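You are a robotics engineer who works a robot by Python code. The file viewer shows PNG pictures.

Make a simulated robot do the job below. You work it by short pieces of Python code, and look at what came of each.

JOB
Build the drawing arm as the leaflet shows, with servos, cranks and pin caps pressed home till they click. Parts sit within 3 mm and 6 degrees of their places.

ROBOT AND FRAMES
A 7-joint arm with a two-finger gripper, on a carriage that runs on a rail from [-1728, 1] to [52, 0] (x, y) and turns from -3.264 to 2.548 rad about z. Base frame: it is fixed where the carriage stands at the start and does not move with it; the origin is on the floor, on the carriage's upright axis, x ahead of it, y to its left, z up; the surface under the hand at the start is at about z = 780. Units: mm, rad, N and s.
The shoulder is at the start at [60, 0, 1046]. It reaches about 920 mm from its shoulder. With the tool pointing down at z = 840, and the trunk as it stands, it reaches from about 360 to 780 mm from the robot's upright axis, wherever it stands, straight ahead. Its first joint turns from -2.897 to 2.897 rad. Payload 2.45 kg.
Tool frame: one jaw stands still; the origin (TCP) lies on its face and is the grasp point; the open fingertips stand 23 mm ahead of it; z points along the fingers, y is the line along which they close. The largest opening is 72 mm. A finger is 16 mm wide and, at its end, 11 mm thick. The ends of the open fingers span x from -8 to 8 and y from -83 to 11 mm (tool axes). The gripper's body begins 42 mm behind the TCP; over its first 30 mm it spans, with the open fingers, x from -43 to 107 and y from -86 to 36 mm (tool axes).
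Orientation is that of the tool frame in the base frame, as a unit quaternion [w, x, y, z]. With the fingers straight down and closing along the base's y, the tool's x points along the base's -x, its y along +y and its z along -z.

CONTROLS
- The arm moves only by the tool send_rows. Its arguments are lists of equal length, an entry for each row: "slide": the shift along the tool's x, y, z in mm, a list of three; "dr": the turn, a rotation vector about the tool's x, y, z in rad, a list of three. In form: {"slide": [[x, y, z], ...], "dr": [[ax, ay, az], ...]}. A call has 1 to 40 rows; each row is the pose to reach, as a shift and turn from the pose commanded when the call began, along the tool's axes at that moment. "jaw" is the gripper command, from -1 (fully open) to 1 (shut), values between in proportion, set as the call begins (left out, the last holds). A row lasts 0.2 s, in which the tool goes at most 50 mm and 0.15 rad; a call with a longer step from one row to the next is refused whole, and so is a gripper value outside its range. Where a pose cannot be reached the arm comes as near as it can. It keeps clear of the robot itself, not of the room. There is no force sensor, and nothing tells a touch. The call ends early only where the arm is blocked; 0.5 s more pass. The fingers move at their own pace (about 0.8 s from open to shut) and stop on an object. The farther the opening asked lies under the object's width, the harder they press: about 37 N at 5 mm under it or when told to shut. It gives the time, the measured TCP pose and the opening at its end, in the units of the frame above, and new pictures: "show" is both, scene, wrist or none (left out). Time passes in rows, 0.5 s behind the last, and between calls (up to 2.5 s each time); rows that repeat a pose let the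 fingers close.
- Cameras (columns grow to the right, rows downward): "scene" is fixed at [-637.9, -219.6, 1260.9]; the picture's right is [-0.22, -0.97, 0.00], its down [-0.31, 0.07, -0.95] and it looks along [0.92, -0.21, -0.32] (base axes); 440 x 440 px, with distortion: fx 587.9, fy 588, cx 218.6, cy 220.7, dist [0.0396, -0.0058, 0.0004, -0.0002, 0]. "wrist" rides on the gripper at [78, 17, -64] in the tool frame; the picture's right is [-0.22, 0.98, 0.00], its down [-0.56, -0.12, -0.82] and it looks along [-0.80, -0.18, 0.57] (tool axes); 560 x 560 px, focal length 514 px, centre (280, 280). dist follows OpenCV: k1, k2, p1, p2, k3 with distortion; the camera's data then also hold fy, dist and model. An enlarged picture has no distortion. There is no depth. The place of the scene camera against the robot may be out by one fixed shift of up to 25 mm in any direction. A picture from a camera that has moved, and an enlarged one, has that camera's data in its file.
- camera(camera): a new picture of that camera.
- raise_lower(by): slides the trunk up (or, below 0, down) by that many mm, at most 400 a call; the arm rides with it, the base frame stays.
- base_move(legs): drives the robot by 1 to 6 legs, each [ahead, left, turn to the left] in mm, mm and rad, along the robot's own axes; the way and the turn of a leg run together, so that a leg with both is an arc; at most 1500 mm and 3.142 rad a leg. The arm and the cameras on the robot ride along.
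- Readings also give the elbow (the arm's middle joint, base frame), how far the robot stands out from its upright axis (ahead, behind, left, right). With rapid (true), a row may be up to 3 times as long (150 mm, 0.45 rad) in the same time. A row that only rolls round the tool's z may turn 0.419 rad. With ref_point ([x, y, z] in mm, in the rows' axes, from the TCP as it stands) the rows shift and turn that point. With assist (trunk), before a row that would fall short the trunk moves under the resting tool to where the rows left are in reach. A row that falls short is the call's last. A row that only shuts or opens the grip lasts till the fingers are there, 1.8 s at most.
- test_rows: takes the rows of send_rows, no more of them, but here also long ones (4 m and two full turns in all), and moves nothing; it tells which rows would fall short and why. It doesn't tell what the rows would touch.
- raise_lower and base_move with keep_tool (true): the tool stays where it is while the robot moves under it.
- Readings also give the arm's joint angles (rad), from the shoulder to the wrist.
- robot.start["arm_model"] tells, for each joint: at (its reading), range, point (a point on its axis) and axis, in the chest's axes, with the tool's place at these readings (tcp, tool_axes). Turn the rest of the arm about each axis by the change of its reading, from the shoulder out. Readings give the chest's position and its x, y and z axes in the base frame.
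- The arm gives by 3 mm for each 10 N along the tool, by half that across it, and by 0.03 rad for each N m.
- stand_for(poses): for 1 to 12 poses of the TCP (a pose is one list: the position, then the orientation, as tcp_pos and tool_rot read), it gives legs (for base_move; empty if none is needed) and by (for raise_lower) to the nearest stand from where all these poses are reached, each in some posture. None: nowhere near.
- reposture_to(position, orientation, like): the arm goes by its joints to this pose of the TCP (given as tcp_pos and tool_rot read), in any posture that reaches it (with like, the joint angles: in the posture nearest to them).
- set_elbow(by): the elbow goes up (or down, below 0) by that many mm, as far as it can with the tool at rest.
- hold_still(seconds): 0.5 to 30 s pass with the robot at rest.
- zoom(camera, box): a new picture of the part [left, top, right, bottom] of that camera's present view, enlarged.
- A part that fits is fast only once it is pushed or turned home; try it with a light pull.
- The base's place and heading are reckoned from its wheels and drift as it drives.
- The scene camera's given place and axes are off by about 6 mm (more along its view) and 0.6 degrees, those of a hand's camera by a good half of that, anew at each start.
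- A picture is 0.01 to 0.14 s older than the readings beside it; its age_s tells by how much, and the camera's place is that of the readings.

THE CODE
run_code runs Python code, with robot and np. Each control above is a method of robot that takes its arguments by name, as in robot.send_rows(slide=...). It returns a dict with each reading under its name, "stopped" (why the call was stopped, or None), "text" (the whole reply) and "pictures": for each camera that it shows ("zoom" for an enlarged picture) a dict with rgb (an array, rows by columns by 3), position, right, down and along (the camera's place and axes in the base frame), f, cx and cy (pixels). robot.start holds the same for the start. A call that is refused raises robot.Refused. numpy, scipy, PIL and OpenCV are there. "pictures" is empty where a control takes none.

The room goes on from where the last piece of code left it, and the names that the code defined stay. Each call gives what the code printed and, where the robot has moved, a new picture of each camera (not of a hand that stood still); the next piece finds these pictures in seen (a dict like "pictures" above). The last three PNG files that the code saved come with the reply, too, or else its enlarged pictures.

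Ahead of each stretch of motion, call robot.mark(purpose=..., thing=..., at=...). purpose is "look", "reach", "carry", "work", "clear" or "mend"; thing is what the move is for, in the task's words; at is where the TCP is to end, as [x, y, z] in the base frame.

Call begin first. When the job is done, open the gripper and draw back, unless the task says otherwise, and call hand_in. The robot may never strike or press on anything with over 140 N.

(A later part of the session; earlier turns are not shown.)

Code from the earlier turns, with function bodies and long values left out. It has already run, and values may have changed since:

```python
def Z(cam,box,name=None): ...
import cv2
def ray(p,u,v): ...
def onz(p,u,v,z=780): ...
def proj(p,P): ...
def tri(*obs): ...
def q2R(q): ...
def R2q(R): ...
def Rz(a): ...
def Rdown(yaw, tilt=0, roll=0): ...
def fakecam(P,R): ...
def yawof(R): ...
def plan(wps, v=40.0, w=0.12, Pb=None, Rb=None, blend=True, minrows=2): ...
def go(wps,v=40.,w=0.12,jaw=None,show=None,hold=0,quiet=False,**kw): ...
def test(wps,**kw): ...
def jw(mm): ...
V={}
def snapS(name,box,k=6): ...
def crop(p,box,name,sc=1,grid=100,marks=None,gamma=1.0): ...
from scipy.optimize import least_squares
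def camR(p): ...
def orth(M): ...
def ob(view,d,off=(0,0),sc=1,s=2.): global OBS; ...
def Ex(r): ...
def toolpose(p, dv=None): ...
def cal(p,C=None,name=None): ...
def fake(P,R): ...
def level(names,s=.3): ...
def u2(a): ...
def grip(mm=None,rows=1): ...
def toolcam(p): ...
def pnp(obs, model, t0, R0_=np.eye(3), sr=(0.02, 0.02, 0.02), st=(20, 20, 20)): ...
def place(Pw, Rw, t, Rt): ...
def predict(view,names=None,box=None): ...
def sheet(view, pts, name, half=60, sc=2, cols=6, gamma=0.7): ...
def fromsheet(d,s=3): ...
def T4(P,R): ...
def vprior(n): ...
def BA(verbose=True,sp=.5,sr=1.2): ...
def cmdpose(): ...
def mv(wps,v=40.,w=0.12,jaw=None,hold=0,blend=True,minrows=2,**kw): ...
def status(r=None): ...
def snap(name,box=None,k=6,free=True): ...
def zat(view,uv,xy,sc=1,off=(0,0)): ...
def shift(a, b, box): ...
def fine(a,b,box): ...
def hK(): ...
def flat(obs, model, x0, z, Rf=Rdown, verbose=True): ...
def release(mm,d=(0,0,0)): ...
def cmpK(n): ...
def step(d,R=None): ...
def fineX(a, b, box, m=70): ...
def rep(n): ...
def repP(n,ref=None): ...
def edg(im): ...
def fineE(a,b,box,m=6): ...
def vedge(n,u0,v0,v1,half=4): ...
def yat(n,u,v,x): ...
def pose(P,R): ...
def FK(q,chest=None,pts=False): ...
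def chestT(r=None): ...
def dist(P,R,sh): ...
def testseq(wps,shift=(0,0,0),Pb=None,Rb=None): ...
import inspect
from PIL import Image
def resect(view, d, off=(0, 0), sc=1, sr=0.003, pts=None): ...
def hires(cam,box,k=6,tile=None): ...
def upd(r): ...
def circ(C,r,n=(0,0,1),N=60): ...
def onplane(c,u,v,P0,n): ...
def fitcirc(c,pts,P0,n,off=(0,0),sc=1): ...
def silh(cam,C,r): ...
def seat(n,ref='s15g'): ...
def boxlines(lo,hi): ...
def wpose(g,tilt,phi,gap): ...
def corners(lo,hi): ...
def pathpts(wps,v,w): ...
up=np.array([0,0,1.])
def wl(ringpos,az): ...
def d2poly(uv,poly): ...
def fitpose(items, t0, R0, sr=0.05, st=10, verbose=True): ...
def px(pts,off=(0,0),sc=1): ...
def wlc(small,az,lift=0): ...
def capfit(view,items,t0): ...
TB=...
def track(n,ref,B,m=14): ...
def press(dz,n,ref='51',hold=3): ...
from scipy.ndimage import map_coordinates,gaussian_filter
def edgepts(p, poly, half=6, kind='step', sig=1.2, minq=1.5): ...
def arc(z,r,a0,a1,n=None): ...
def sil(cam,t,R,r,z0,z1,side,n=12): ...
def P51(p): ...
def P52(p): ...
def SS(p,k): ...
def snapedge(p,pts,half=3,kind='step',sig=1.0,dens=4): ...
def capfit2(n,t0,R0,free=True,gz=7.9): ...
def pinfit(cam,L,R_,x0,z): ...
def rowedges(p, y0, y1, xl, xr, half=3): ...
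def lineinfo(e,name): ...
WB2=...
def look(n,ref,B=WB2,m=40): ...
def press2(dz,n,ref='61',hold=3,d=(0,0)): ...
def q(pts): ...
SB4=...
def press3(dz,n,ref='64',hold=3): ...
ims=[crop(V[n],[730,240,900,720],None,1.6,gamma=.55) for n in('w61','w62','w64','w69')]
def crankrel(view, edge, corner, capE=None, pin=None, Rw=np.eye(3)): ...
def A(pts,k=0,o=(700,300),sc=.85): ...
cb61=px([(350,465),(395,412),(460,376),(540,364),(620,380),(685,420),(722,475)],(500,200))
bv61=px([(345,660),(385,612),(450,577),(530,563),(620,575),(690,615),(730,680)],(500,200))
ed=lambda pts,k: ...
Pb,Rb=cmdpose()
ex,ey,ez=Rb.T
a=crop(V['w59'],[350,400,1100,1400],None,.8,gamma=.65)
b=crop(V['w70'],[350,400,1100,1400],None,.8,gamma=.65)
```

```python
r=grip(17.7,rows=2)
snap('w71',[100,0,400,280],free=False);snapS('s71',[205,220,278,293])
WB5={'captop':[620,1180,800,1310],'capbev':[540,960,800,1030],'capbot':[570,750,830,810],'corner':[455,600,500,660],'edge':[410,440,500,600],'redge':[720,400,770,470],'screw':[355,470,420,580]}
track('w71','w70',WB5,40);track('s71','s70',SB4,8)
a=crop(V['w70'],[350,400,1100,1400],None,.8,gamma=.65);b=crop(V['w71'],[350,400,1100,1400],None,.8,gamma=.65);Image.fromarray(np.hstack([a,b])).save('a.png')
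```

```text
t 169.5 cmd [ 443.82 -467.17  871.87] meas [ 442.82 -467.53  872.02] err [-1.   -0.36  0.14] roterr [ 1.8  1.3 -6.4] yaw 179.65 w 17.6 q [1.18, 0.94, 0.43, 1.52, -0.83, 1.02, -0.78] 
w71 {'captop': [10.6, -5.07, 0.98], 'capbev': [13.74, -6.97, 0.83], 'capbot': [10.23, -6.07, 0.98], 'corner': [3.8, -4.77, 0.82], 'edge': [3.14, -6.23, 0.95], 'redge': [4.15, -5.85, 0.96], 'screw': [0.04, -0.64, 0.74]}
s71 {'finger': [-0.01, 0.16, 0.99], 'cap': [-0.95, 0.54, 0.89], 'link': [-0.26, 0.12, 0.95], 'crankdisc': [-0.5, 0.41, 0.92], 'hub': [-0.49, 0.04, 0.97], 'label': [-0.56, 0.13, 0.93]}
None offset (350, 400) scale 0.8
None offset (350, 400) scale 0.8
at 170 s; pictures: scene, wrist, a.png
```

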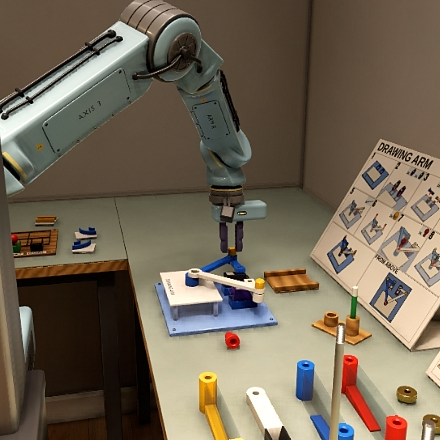

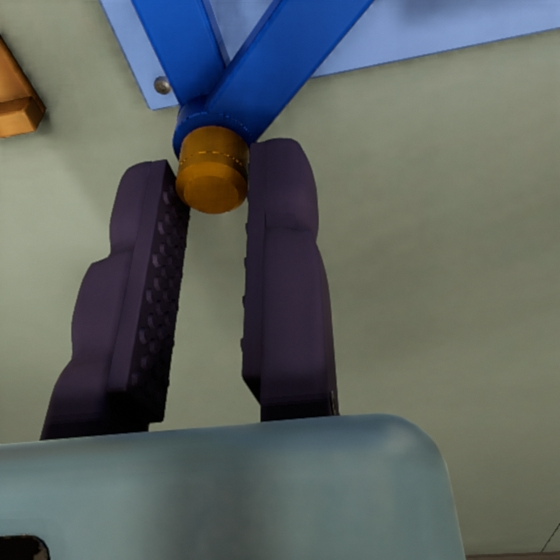

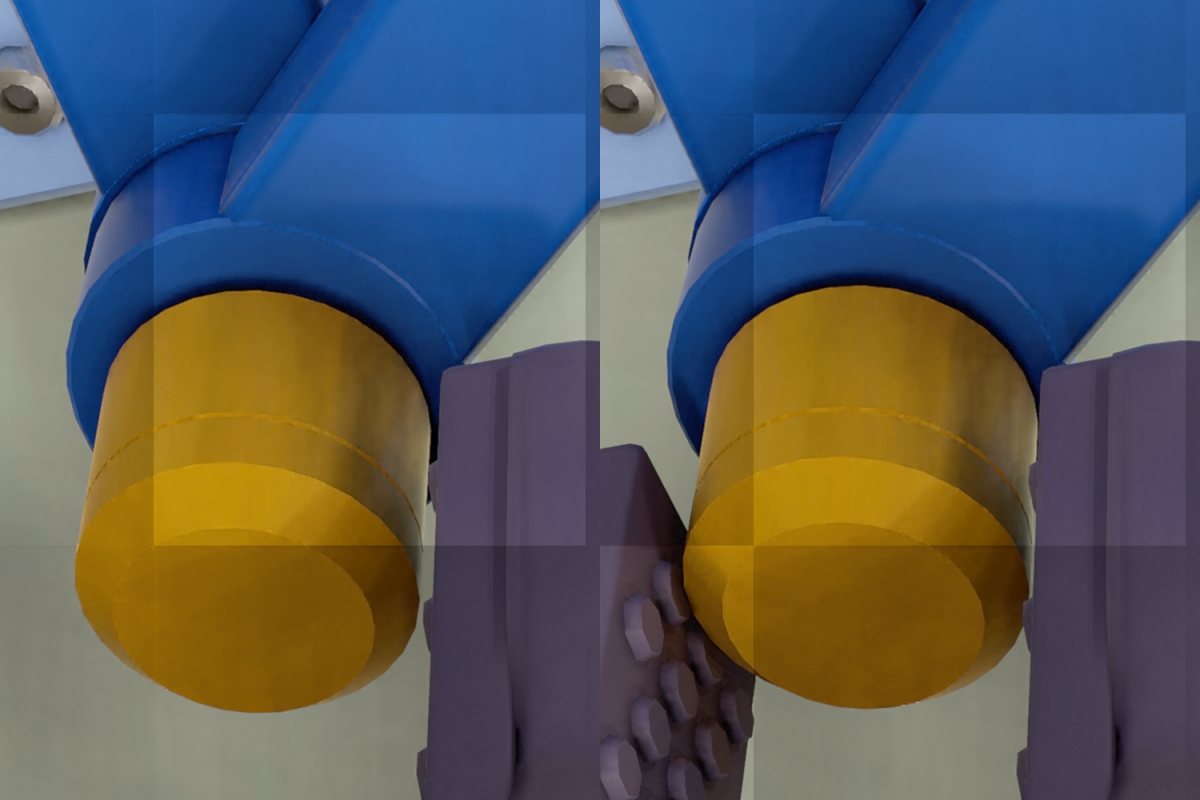

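```python
r=grip(30,rows=1)
snap('w72',[100,0,400,280]);snapS('s72',[205,220,278,293])
track('w72','w70',WB5,40);track('s72','s70',SB4,8)
a=crop(V['w70'],[350,400,1100,1400],None,.6,gamma=.65);b=crop(V['w72'],[350,400,1100,1400],None,.6,gamma=.65);Image.fromarray(np.hstack([a,b])).save('a.png')
cb59=px([(138,365),(175,323),(230,299),(290,292),(350,303),(405,334),(435,362)],(350,400),.8);bv59=px([(112,545),(150,500),(200,475),(265,466),(330,477),(390,503),(425,535)],(350,400),.8)
src=inspect.getsource(crankrel).replace("t0=onplane(c,*np.mean(capE[1],0),c['P']+c['R']@[0,0,capE[2]],n)","t0=c['P']+c['R']@np.array(capE[2],float)");exec(src)
e59=px([(50,20),(85,110),(112,178)],(350,400),.8)
crankrel('w59',e59,tuple(px((125,195),(350,400),.8)),capE=(cb59,bv59,[.4,-8.8,16]))
crankrel('w70',px([(40,60),(68,125),(92,175)],(350,400),.8),tuple(px((102,194),(350,400),.8)),capE=(cb59+[-36.6,-1.6],bv59+[-38,-3.5],[.4,-10.1,16]),Rw=Ex([0,np.radians(5),0]))
```

```text
t 170.3 cmd [ 443.82 -467.17  871.87] meas [ 442.82 -467.53  871.97] err [-1.   -0.36  0.09] roterr [ 1.9  1.3 -6.4] yaw 179.64 w 29.6 q [1.18, 0.94, 0.43, 1.52, -0.83, 1.02, -0.78] 
w72 {'captop': [8.6, -4.29, 0.97], 'capbev': [10.71, -4.97, 0.8], 'capbot': [8.64, -5.03, 0.98], 'corner': [3.14, -3.54, 0.82], 'edge': [2.84, -3.95, 0.95], 'redge': [4.06, -5.67, 0.96], 'screw': [0.06, -0.12, 0.78]}
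s72 {'finger': [-0.0, 0.19, 0.99], 'cap': [-0.64, 0.48, 0.91], 'link': [-0.22, 0.12, 0.95], 'crankdisc': [-0.44, 0.36, 0.93], 'hub': [-0.47, 0.01, 0.97], 'label': [-0.44, 0.21, 0.94]}
None offset (350, 400) scale 0.6
None offset (350, 400) scale 0.6
w59 edge y at x=-10: -7.12 slope 0.014 corner [ -6.96  -7.21 -14.6 ] tilt [-0.02  0.14]
w70 edge y at x=-10: -7.14 slope 0.004 corner [ -7.09  -7.02 -14.6 ] tilt [ 0.18 -0.72]
at 170 s; pictures: scene, wrist, a.png
```

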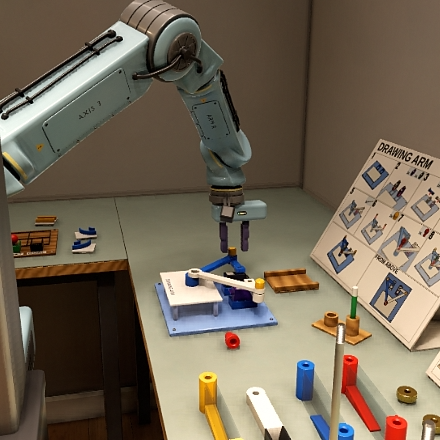

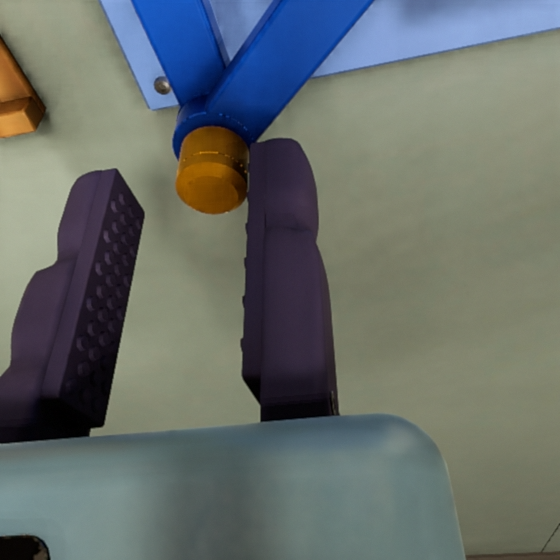

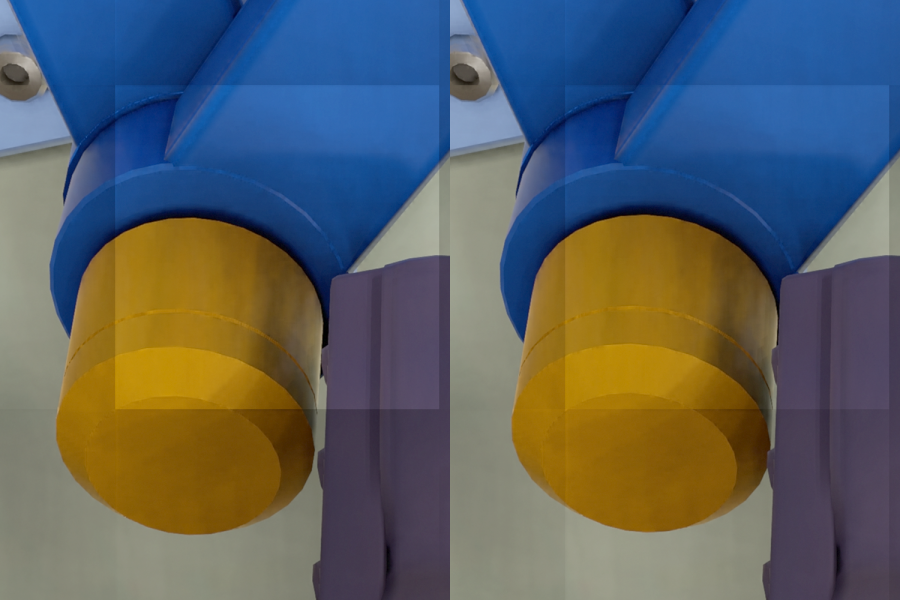

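```python
crop(V['w70'],[330,150,1000,780],'a.png',1.6,gamma=.55);None
```

```text
a.png offset (330, 150) scale 1.6
at 170 s; pictures: a.png
```

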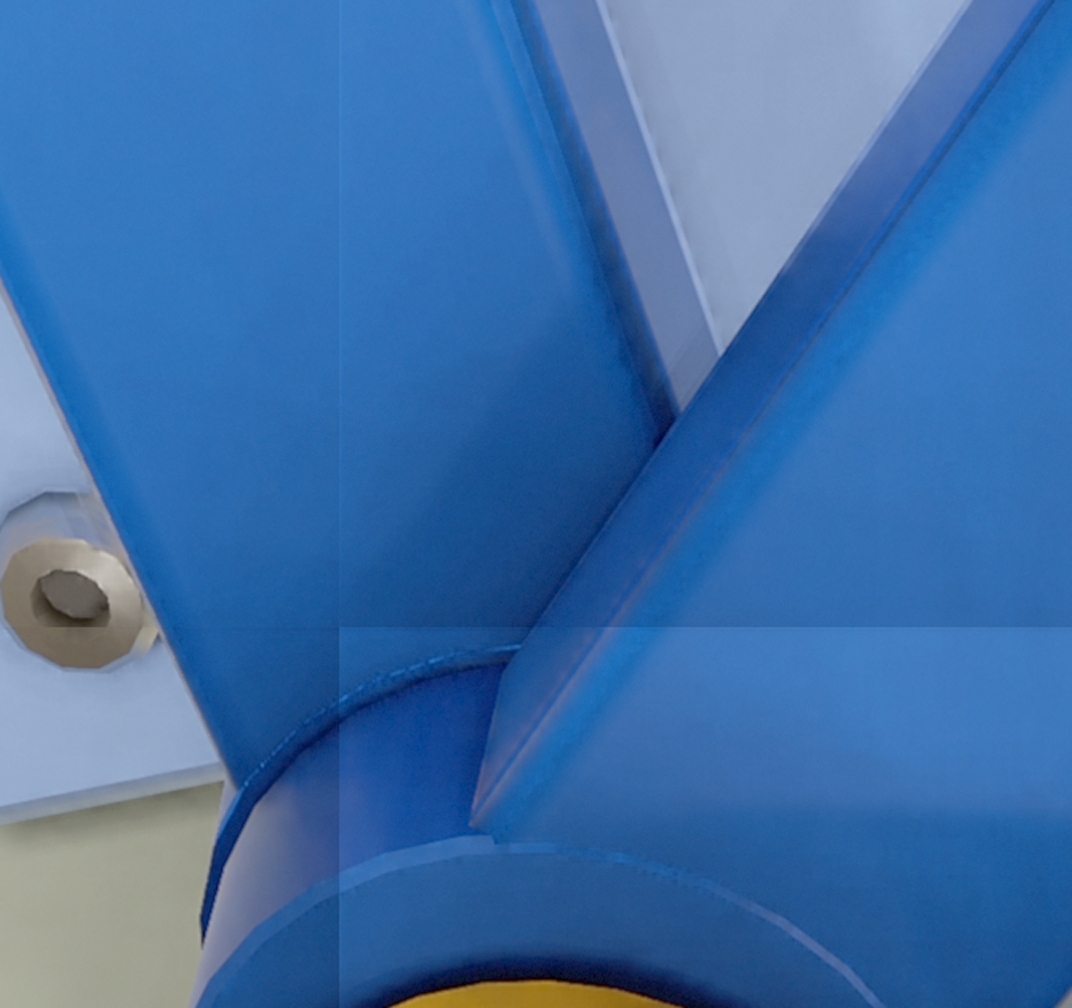

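```python
def nshift(a,b,poly,half=9,dens=6,rng=14):
    # normal shift of the edge profile along a polyline from picture a to b (1-D correlation per sample)
    from scipy.interpolate import CubicSpline
    pts=np.array(poly);s=np.concatenate([[0],np.cumsum(np.linalg.norm(np.diff(pts,axis=0),axis=1))])
    f=CubicSpline(s,pts,bc_type='natural');t=np.linspace(0,s[-1],max(3,int(s[-1]/dens)));P=f(t);T=f(t,1);T/=np.linalg.norm(T,axis=1)[:,None];N=np.stack([-T[:,1],T[:,0]],1)
    ims=[V[n].setdefault('_f1.2',gaussian_filter(V[n]['rgb'].astype(np.float32),(1.2,1.2,0))) for n in(a,b)];out=[]
    def prof(im,p,n,tt,ss):
        return np.gradient(sum(np.stack([map_coordinates(im[...,k],(p+ss[:,None]*n+q*tt-.5).T[::-1],order=1) for k in range(3)],1) for q in(-3,-1,1,3)),axis=0)
    for p,n,tt in zip(P,N,T):
        A_=prof(ims[0],p,n,tt,np.arange(-half,half+.01,.25));B_=prof(ims[1],p,n,tt,np.arange(-half-rng,half+rng+.01,.25))
        m=cv2.matchTemplate(B_[None].astype(np.float32),A_[None].astype(np.float32),cv2.TM_CCORR_NORMED)[0];k=m.argmax()
        if m[k]>.85 and 0<k<len(m)-1: out.append([*p,*n,(k+.5*(m[k-1]-m[k+1])/(m[k-1]-2*m[k]+m[k+1]))*.25-rng])
    return np.array(out)
def planeshift(view,S,ztool):
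    # in-plane shift (tool x,y) that explains normal shifts S of points on the plane z=ztool
    ct=toolcam(view);A_=[]
    for u,v,nx,ny,d in S:
        X=onplane(ct,u,v,[0,0,ztool],up);A_.append([(proj(ct,X+e)-proj(ct,X))@[nx,ny]*10 for e in([.1,0,0],[0,.1,0])])
    A_=np.array(A_);s=least_squares(lambda x:np.concatenate([(A_@x-S[:,4])/.4,x/1.]),[0,0],loss='soft_l1');return s.x.round(3),len(S),round(float(np.std(A_@s.x-S[:,4])),2)
o=(330,150)
cr=dict(L1=px([(5,290),(85,470)],o,1.6),L2=px([(165,640),(228,775)],o,1.6),Rt=px([(535,20),(672,395)],o,1.6),arc=px([(245,785),(290,735),(335,703)],o,1.6),arc2=px([(355,690),(420,660),(490,647)],o,1.6),sil=px([(217,835),(208,880),(201,915)],o,1.6))
for b in('w71','w72'):
    print(b,{k:planeshift('w70',nshift('w70',b,v),40) for k,v in cr.items() if k in('L1','L2','Rt')})
    print(' crank all',planeshift('w70',np.vstack([nshift('w70',b,v) for v in cr.values()]),40))
    print(' cap bottom',planeshift('w70',nshift('w70',b,cb59+[-36.6,-1.6]),29.7),'bevel',planeshift('w70',nshift('w70',b,bv59+[-38,-3.5]),18))
print('first nudge',' crank',planeshift('w59',np.vstack([nshift('w59','w60',v+[30,0]) for v in cr.values()]),40),'cap',planeshift('w59',nshift('w59','w60',cb59),29.7),planeshift('w59',nshift('w59','w60',bv59),18))
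```

```text
w71 {'L1': (array([-0.  ,  0.21]), 20, 0.09), 'L2': (array([0.  , 0.22]), 14, 0.13), 'Rt': (array([0.01, 0.23]), 41, 0.12)}
 crank all (array([0.03, 0.22]), 93, 2.68)
 cap bottom (array([0.17, 0.47]), 71, 0.36) bevel (array([0.2 , 0.58]), 57, 0.45)
w72 {'L1': (array([-0.  ,  0.17]), 20, 0.09), 'L2': (array([0.  , 0.18]), 14, 0.1), 'Rt': (array([0.01, 0.19]), 41, 0.12)}
 crank all (array([0.  , 0.18]), 95, 1.93)
 cap bottom (array([0.14, 0.4 ]), 71, 0.32) bevel (array([0.13, 0.45]), 73, 0.65)
first nudge  crank (array([ 0.04, -0.18]), 109, 0.5) cap (array([0.06, 0.17]), 71, 0.2) (array([0.07, 0.15]), 62, 0.34)
at 170 s; pictures: none, as the robot has not moved
```

```python
Pb,Rb=cmdpose();ex,ey,ez=Rb.T
robot.mark(purpose='mend',thing='second yellow pin cap',at=[436.9,-469.4,868.])
r=mv([(Pb-1.0*ey+2*ez,Rb),(Pb-1.8*ey+4*ez,Rb)],v=3,hold=1)
r=grip()
snap('w73',[100,0,400,280],free=False);snapS('s73',[205,220,278,293]);track('s73','s72',SB4,8)
Pb,Rb=cmdpose()
r=mv([(Pb-3*ez,Rb)],v=2,hold=2)
snap('w74',[100,0,400,280],free=False);snapS('s74',[205,220,278,293]);track('s74','s73',SB4,14)
a=crop(V['w73'],[350,400,1100,1400],None,.6,gamma=.65);b=crop(V['w74'],[350,400,1100,1400],None,.6,gamma=.65);Image.fromarray(np.hstack([a,b])).save('a.png')
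a=crop(V['s73'],[90,130,270,380],None,3.3,gamma=.65);b=crop(V['s74'],[90,130,270,380],None,3.3,gamma=.65);Image.fromarray(np.hstack([a,b])).save('b.png')
```

```text
4 rows t 171.4 cmd [ 443.45 -468.97  867.89] meas [ 442.12 -469.7   867.3 ] err [-1.34 -0.73 -0.59] roterr [ 1.1  0.4 -4.8] yaw 179.73 w 29.6 q [1.19, 0.95, 0.43, 1.51, -0.83, 1.01, -0.79] 
t 172.2 cmd [ 443.45 -468.97  867.89] meas [ 442.12 -469.76  867.36] err [-1.34 -0.79 -0.54] roterr [ 0.8  0.4 -4.8] yaw 179.73 w 14.9 q [1.19, 0.95, 0.42, 1.51, -0.83, 1.01, -0.79] 
s73 {'finger': [7.49, -0.19, 0.42], 'cap': [-0.08, 0.01, 0.56], 'link': [-0.02, 0.08, 0.95], 'crankdisc': [-0.06, 0.0, 0.98], 'hub': [0.14, -0.1, 0.99], 'label': [0.1, -0.1, 0.98]}
6 rows t 173.5 cmd [ 443.73 -468.97  870.88] meas [ 443.26 -468.65  870.09] err [-0.47  0.31 -0.79] roterr [ 2.3 -0.8 -4.7] yaw 179.74 w 14.5 q [1.19, 0.94, 0.43, 1.52, -0.83, 1.02, -0.79] 
s74 {'finger': [-3.06, -8.01, 0.99], 'cap': [-3.29, -7.98, 0.61], 'link': [-2.05, -0.67, 0.89], 'crankdisc': [-2.27, -0.58, 0.96], 'hub': [-2.15, -0.64, 0.94], 'label': [-1.84, 0.67, 0.91]}
None offset (350, 400) scale 0.6
None offset (350, 400) scale 0.6
None offset (90, 130) scale 3.3
None offset (90, 130) scale 3.3
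at 174 s; pictures: scene, wrist, a.png, b.png
```

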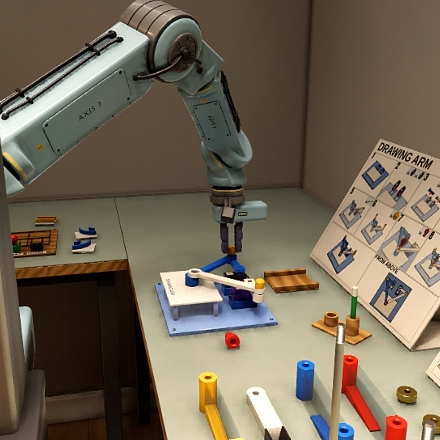

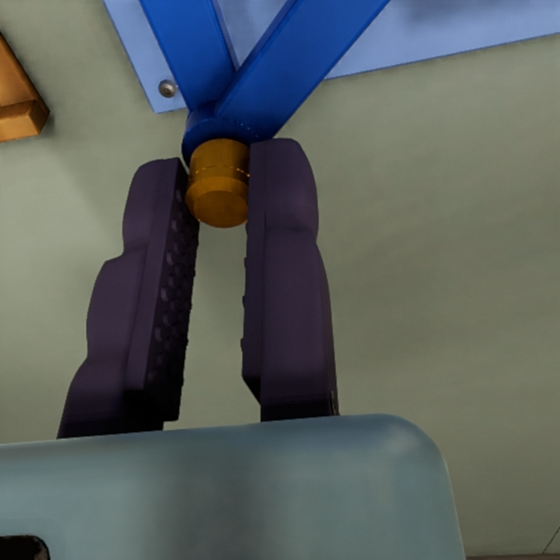

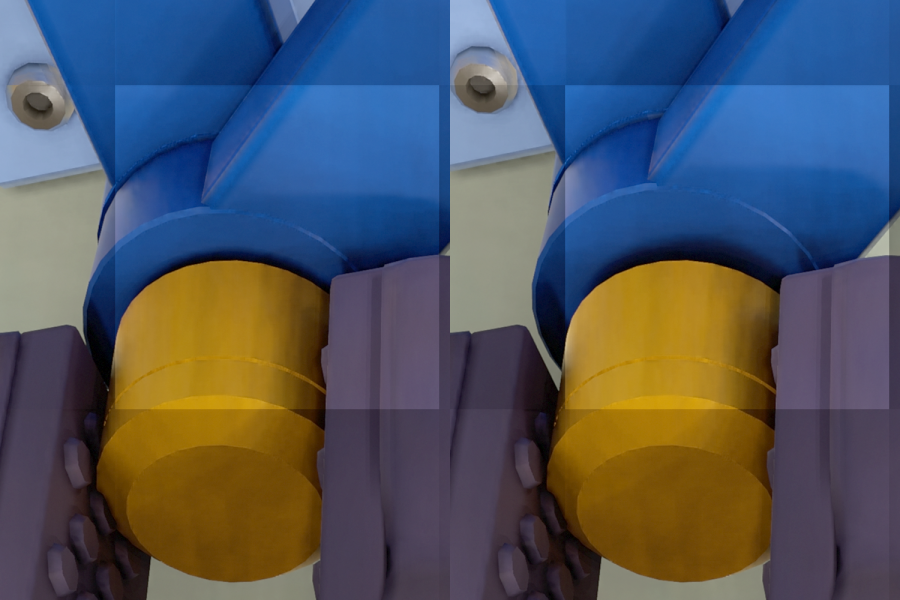

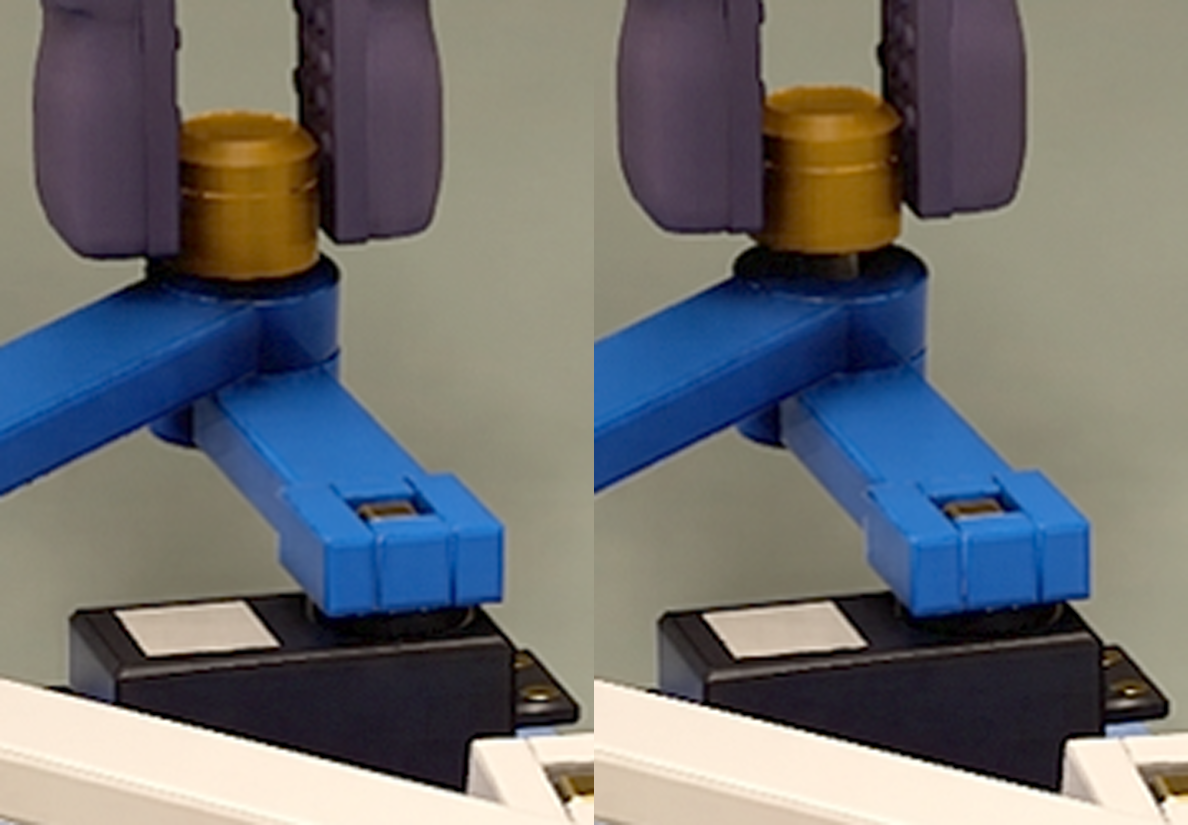

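```python
Pb,Rb=cmdpose();ex,ey,ez=Rb.T
r=mv([(Pb-19*ez,Rb)],v=9)
Pu=np.array([437.0,-469.0,871.4]);Ru=Rdown(180)
r=mv([(Pb-5*ez,Rb),(Pb+1.5*ez,Rb),(Pb+2.2*ez+(Pu-Pb-2.2*ez)*.15,Ex([0,np.radians(-.8),0])@Rb),(Pu,Ru)],v=4,w=.03,hold=2)
snap('w75',[100,0,400,280],free=False);snapS('s75',[205,220,278,293])
SB5={'cap':[152,182,180,212],'link':[130,215,200,250],'crankdisc':[180,228,202,252],'hub':[180,275,250,325],'label':[122,317,146,342]}
track('s75','s59',SB5,14)
a=crop(V['w73'],[350,400,1100,1400],None,.6,gamma=.65);b=crop(V['w75'],[350,400,1100,1400],None,.6,gamma=.65);Image.fromarray(np.hstack([a,b])).save('a.png')
a=crop(V['s59'],[90,130,270,380],None,3.3,gamma=.65);b=crop(V['s75'],[90,130,270,380],None,3.3,gamma=.65);Image.fromarray(np.hstack([a,b])).save('b.png')
```

```text
4 rows t 174.7 cmd [ 445.49 -468.97  889.8 ] meas [ 444.74 -469.05  889.46] err [-0.75 -0.09 -0.33] roterr [-1.5 -0.7 -6.6] yaw 179.61 w 14.5 q [1.2, 0.92, 0.45, 1.51, -0.84, 1.06, -0.81] 
12 rows t 177.1 cmd [ 437.  -469.   871.4] meas [ 436.34 -469.82  871.72] err [-0.66 -0.82  0.32] roterr [-4.3  0.7 -0.4] yaw 179.98 w 14.5 q [1.26, 0.93, 0.48, 1.58, -0.8, 0.9, -0.77] 
s75 {'cap': [1.13, -0.86, 0.94], 'link': [0.13, -1.17, 0.84], 'crankdisc': [-0.21, -0.96, 0.95], 'hub': [-0.11, -3.61, 0.95], 'label': [-0.08, -3.57, 0.86]}
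None offset (350, 400) scale 0.6
None offset (350, 400) scale 0.6
None offset (90, 130) scale 3.3
None offset (90, 130) scale 3.3
at 177 s; pictures: scene, wrist, a.png, b.png
```

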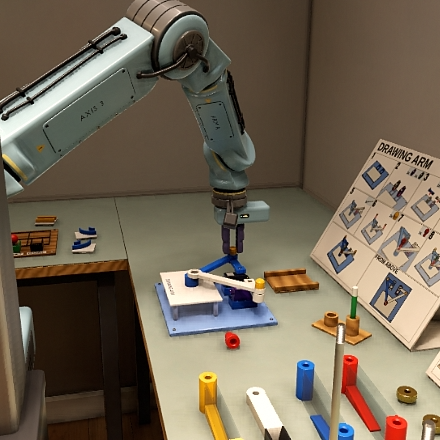

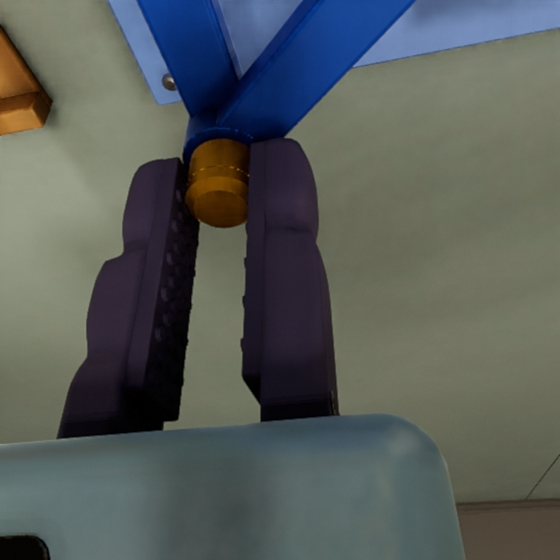

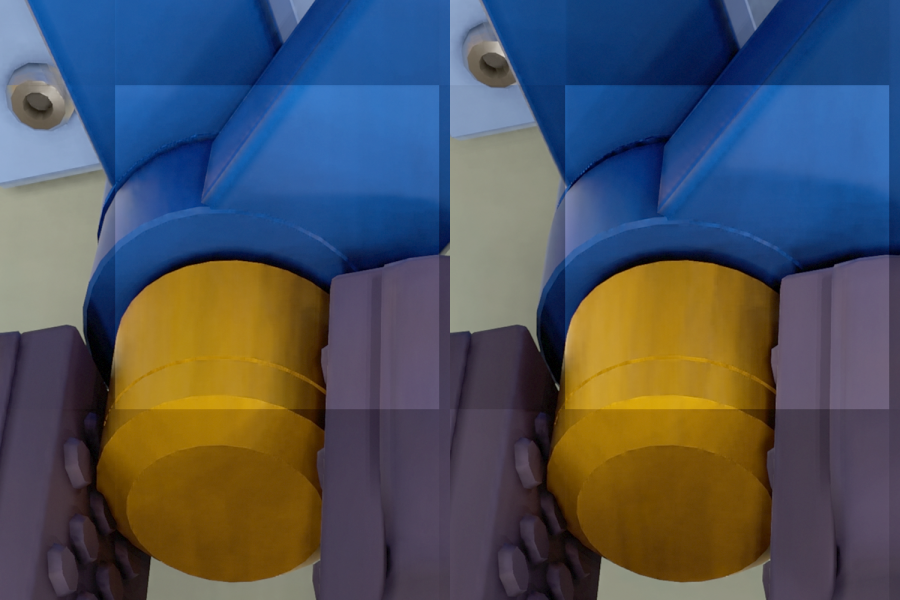

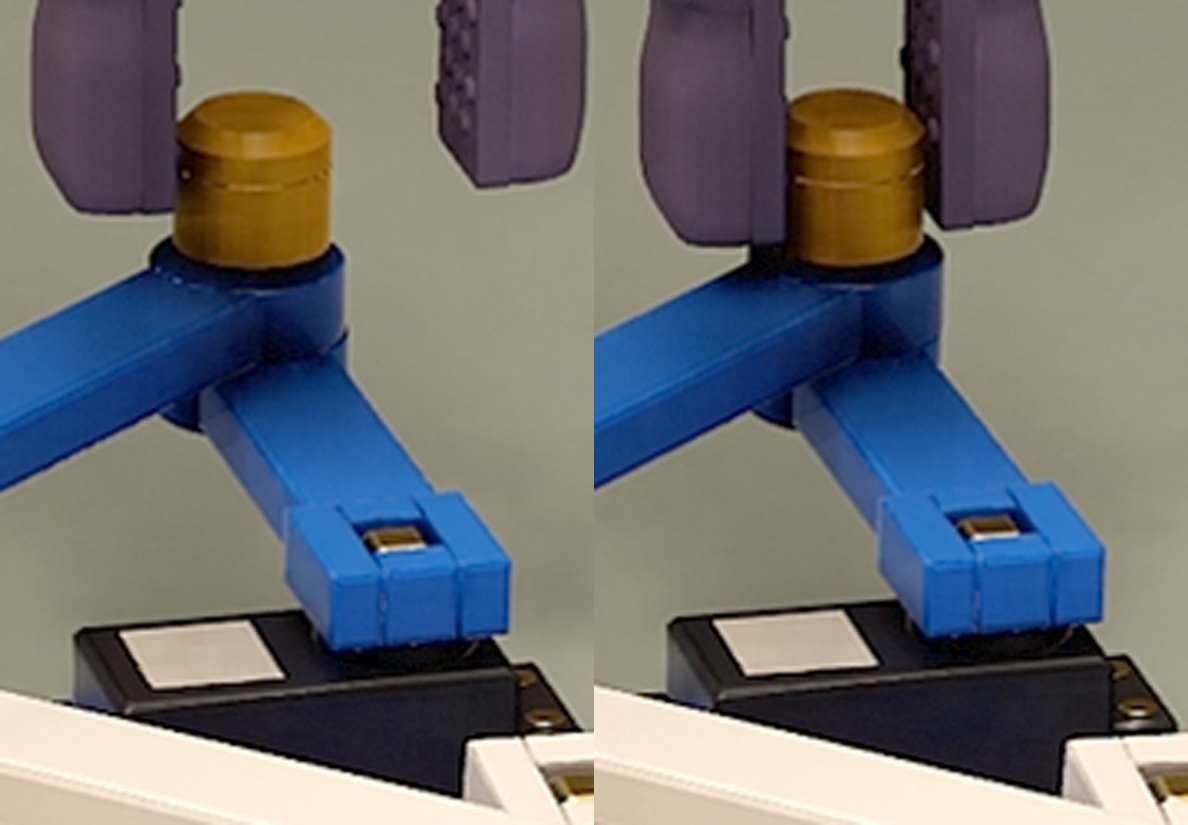

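```python
import inspect
print(SB4,SB5,WB2,WB5,TB)
print(cmdpose())
```

```text
{'finger': [126, 130, 178, 168], 'cap': [134, 186, 190, 216], 'link': [130, 218, 196, 250], 'crankdisc': [176, 230, 198, 254], 'hub': [176, 268, 246, 318], 'label': [120, 311, 146, 336]} {'cap': [152, 182, 180, 212], 'link': [130, 215, 200, 250], 'crankdisc': [180, 228, 202, 252], 'hub': [180, 275, 250, 325], 'label': [122, 317, 146, 342]} {'captop': [660, 1180, 760, 1310], 'capbev': [560, 960, 800, 1030], 'capbot': [600, 750, 830, 810], 'disc': [520, 670, 680, 770], 'linkedge': [1000, 740, 1100, 840], 'crank': [440, 420, 520, 620], 'screw': [350, 400, 440, 520]} {'captop': [620, 1180, 800, 1310], 'capbev': [540, 960, 800, 1030], 'capbot': [570, 750, 830, 810], 'corner': [455, 600, 500, 660], 'edge': [410, 440, 500, 600], 'redge': [720, 400, 770, 470], 'screw': [355, 470, 420, 580]} {'finger': [248, 255, 290, 304], 'groove': [322, 266, 346, 284], 'capbot': [312, 290, 346, 309], 'link': [280, 325, 352, 345], 'boss': [274, 365, 352, 396], 'dots': [140, 328, 166, 356], 'sock': [136, 380, 176, 436]}
(array([ 437. , -469. ,  871.4]), array([[-1.,  0.,  0.],
       [-0.,  1., -0.],
       [-0.,  0., -1.]]))
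at 177 s; pictures: none, as the robot has not moved
```

```python
snapS('s76',[205,220,278,293]); snap('w76',[100,0,400,280],free=False)
a=crop(V['s76'],[0,0,440,440],'a.png',2,gamma=.8)
b=crop(V['w76'],[0,0,1800,1680],'b.png',.55,gamma=.65)
r=robot.camera(camera='scene'); Image.fromarray(cv2.resize(r['pictures']['scene']['rgb'],None,fx=2,fy=2,interpolation=cv2.INTER_CUBIC)).save('c.png')
track('s76','s59',SB5); track('s76','s75',SB5)
```

```text
a.png offset (0, 0) scale 2
b.png offset (0, 0) scale 0.55
s76 {'cap': [1.19, -0.87, 0.93], 'link': [0.14, -1.16, 0.84], 'crankdisc': [-0.21, -0.96, 0.95], 'hub': [-0.11, -3.61, 0.95], 'label': [-0.08, -3.57, 0.86]}
s76 {'cap': [0.04, -0.04, 1.0], 'link': [0.0, 0.04, 1.0], 'crankdisc': [0.01, -0.01, 1.0], 'hub': [-0.0, -0.01, 1.0], 'label': [0.01, 0.01, 1.0]}
at 177 s; pictures: a.png, b.png, c.png
```

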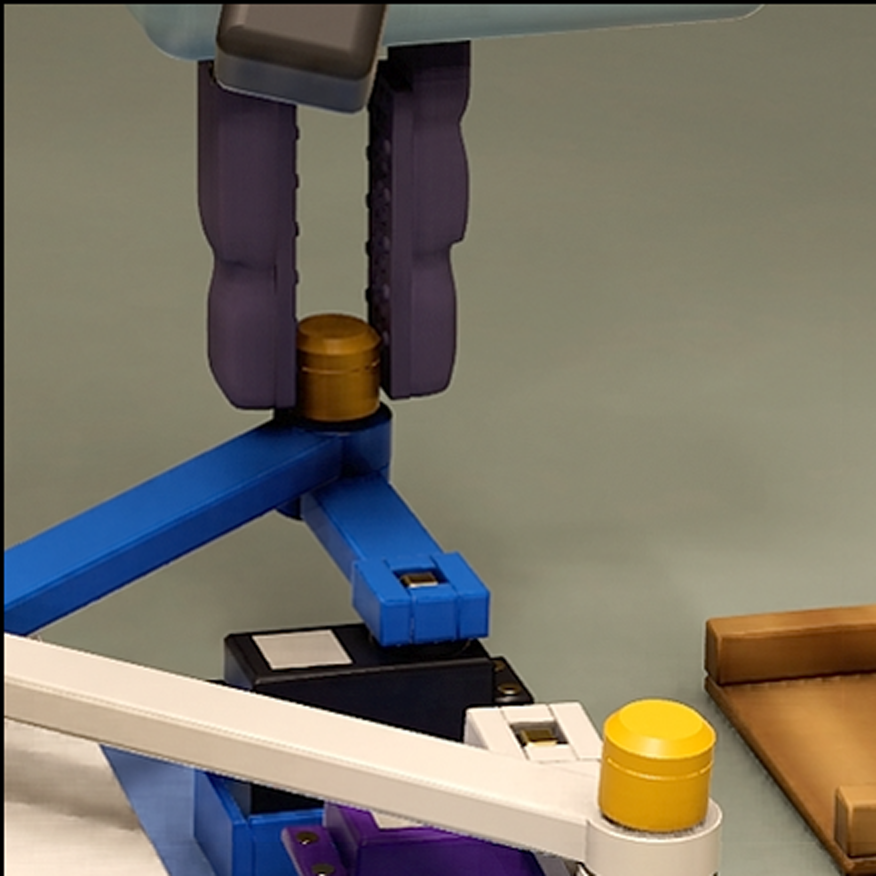

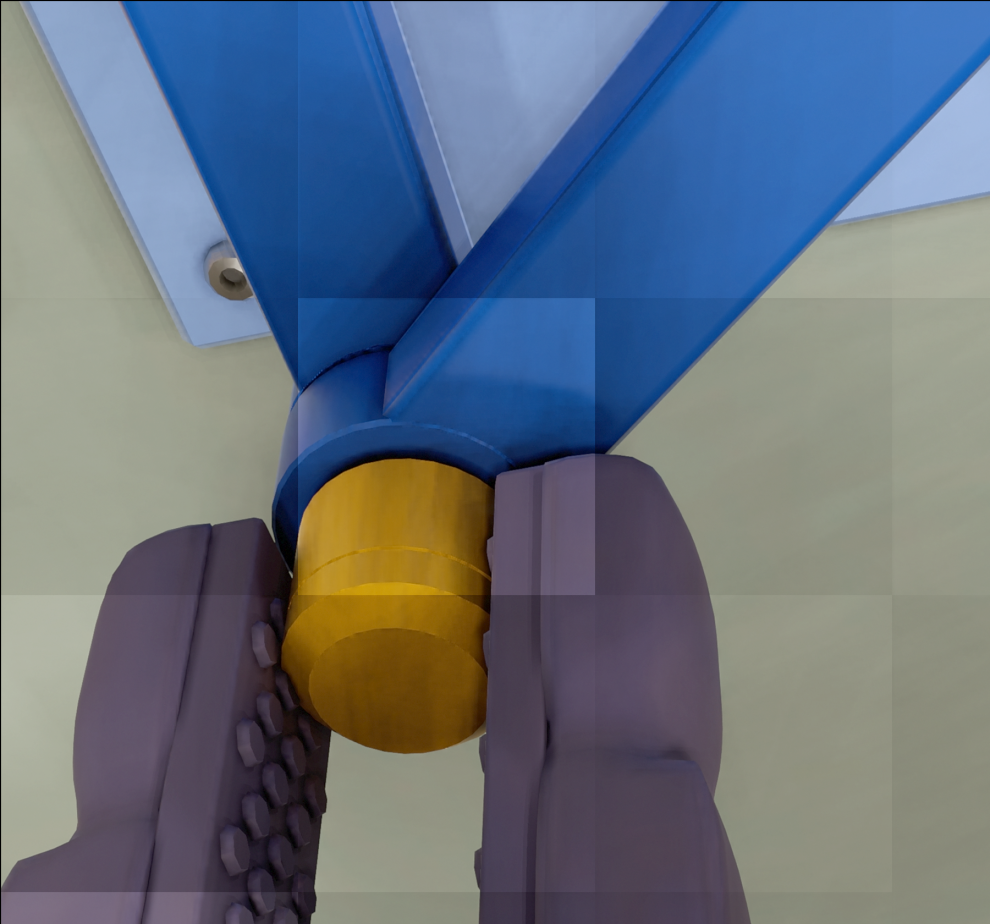

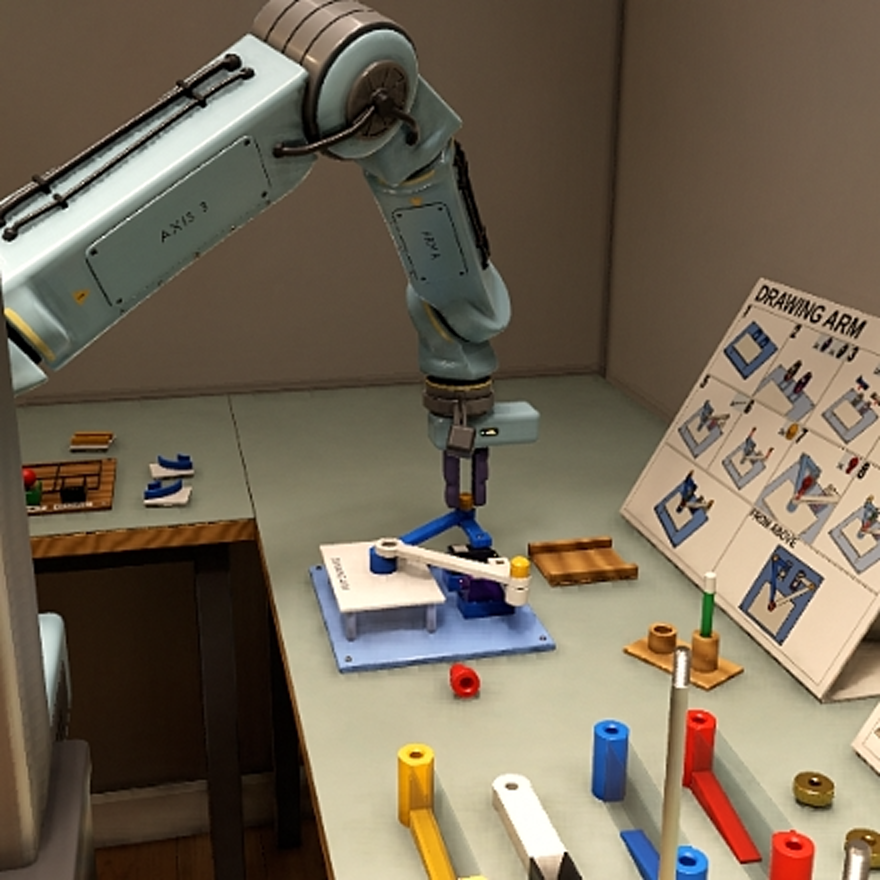

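```python
robot.mark(purpose='work',thing='yellow pin cap on the blue crank',at=[434.9,-468.8,865.5])
R=Rdown(180)
r=mv([(np.array([435.7,-468.8,868.0]),R)],v=4,hold=3,minrows=2)
snapS('s77',[205,220,278,293]); snap('w77',[100,0,400,280],free=False)
track('s77','s59',SB5); track('w77','w76',WB5,70)
a=crop(V['w76'],[300,300,1100,1400],None,.6,gamma=.65);b=crop(V['w77'],[300,300,1100,1400],None,.6,gamma=.65);Image.fromarray(np.hstack([a,b])).save('a.png')
a=crop(V['s59'],[0,0,440,440],None,1.3,gamma=.8);b=crop(V['s77'],[0,0,440,440],None,1.3,gamma=.8);Image.fromarray(np.hstack([a,b])).save('b.png')
```

```text
6 rows t 178.4 cmd [ 435.7 -468.8  868. ] meas [ 436.07 -468.49  869.62] err [0.37 0.31 1.62] roterr [-7.  -2.6  2.7] yaw -179.84 w 14.5 q [1.26, 0.93, 0.48, 1.58, -0.8, 0.89, -0.76] 
s77 {'cap': [0.1, 3.24, 0.9], 'link': [-1.34, 1.84, 0.81], 'crankdisc': [-2.06, 1.35, 0.95], 'hub': [-1.61, -2.22, 0.93], 'label': [-0.95, -1.36, 0.84]}
w77 {'captop': [-65.66, 49.84, 0.08], 'capbev': [-0.04, -0.02, 0.98], 'capbot': [-7.95, 10.99, 0.79], 'corner': [-4.45, 6.37, 0.98], 'edge': [24.25, 70.0, 0.74], 'redge': [-22.63, 26.39, 0.33], 'screw': [-16.68, 8.02, 0.98]}
None offset (300, 300) scale 0.6
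None offset (300, 300) scale 0.6
None offset (0, 0) scale 1.3
None offset (0, 0) scale 1.3
at 178 s; pictures: scene, wrist, a.png, b.png
```

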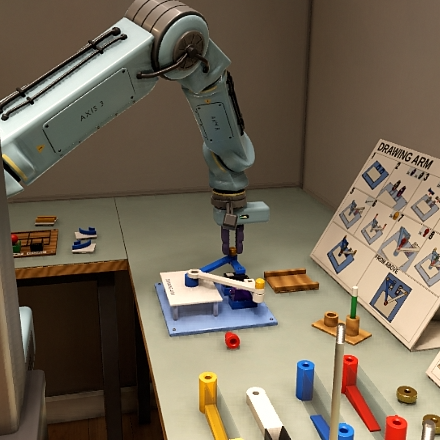

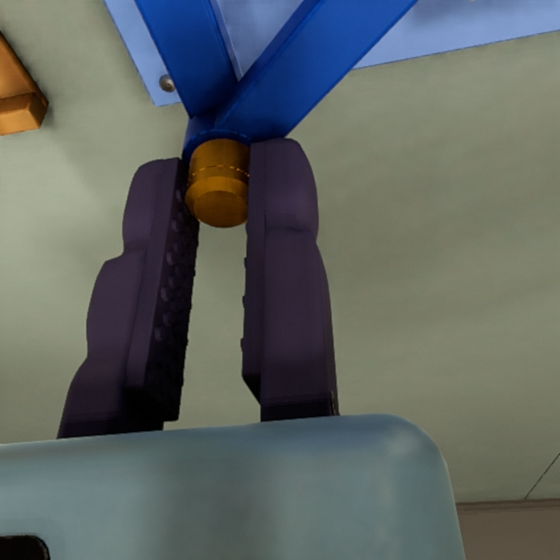

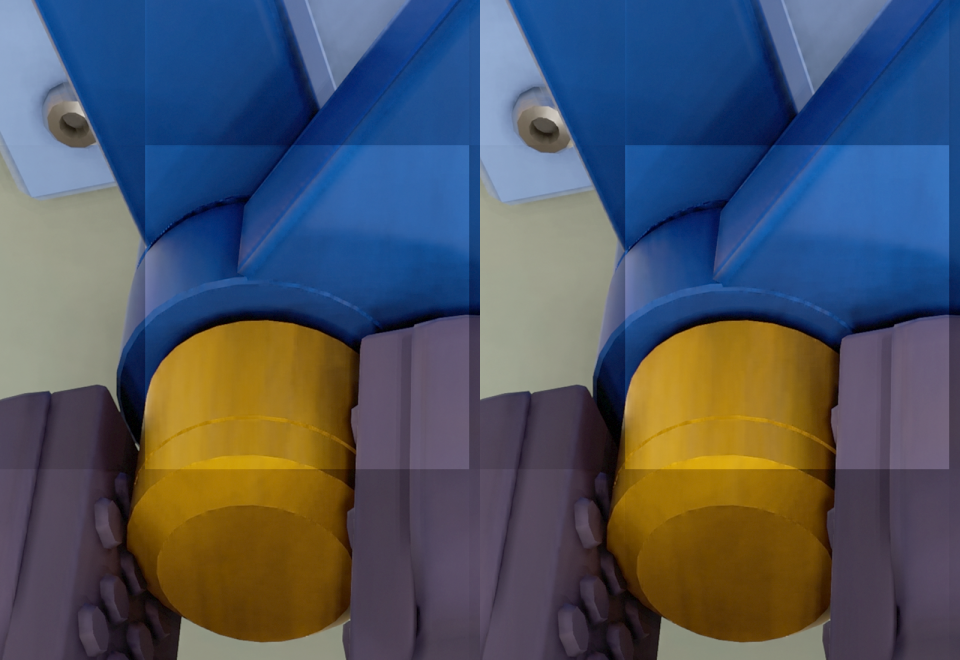

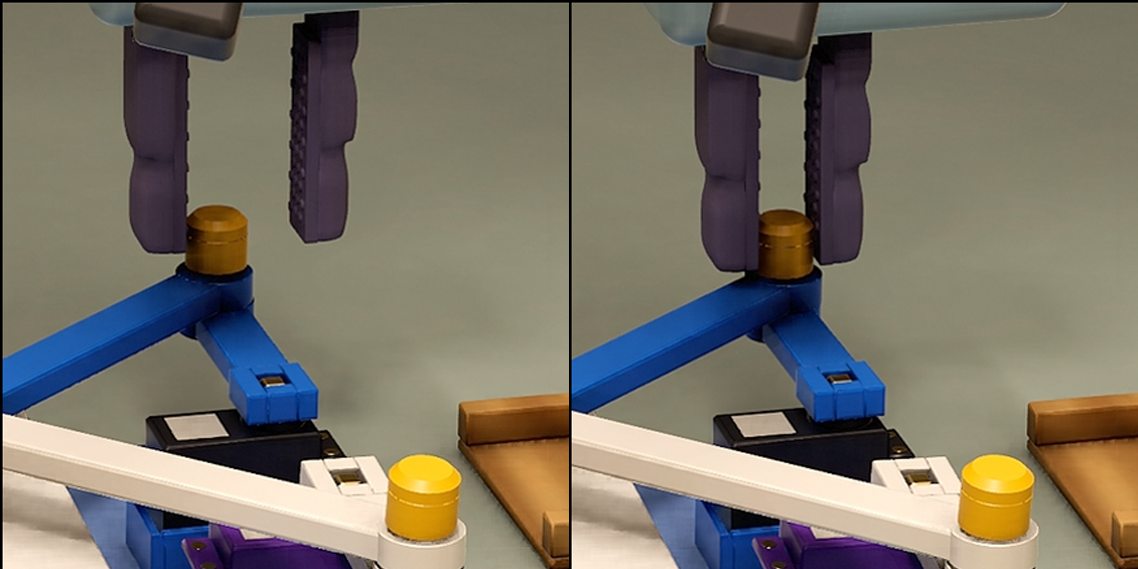

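```python
r=mv([(np.array([434.5,-468.8,865.3]),R)],v=4,hold=3,minrows=2)
snapS('s78',[205,220,278,293]); snap('w78',[100,0,400,280],free=False)
track('s78','s59',SB5); track('w78','w76',{k:WB5[k] for k in ['capbev','corner','screw']},70)
a=crop(V['w77'],[300,300,1100,1400],None,.6,gamma=.65);b=crop(V['w78'],[300,300,1100,1400],None,.6,gamma=.65);Image.fromarray(np.hstack([a,b])).save('a.png')
a=crop(V['s59'],[0,0,440,440],None,1.3,gamma=.8);b=crop(V['s78'],[0,0,440,440],None,1.3,gamma=.8);Image.fromarray(np.hstack([a,b])).save('b.png')
```

```text
6 rows t 179.7 cmd [ 434.5 -468.8  865.3] meas [ 436.02 -468.6   868.43] err [1.52 0.2  3.13] roterr [-9.  -3.7  4. ] yaw -179.77 w 14.9 q [1.26, 0.93, 0.48, 1.58, -0.8, 0.88, -0.76] 
s78 {'cap': [-1.93, 5.57, 0.9], 'link': [-1.95, 3.25, 0.84], 'crankdisc': [-2.31, 3.29, 0.94], 'hub': [-1.96, -1.28, 0.93], 'label': [-1.32, -0.17, 0.83]}
w78 {'capbev': [-0.07, -0.04, 0.98], 'corner': [-5.93, 10.15, 0.99], 'screw': [-21.39, 13.13, 0.96]}
None offset (300, 300) scale 0.6
None offset (300, 300) scale 0.6
None offset (0, 0) scale 1.3
None offset (0, 0) scale 1.3
at 180 s; pictures: scene, wrist, a.png, b.png
```

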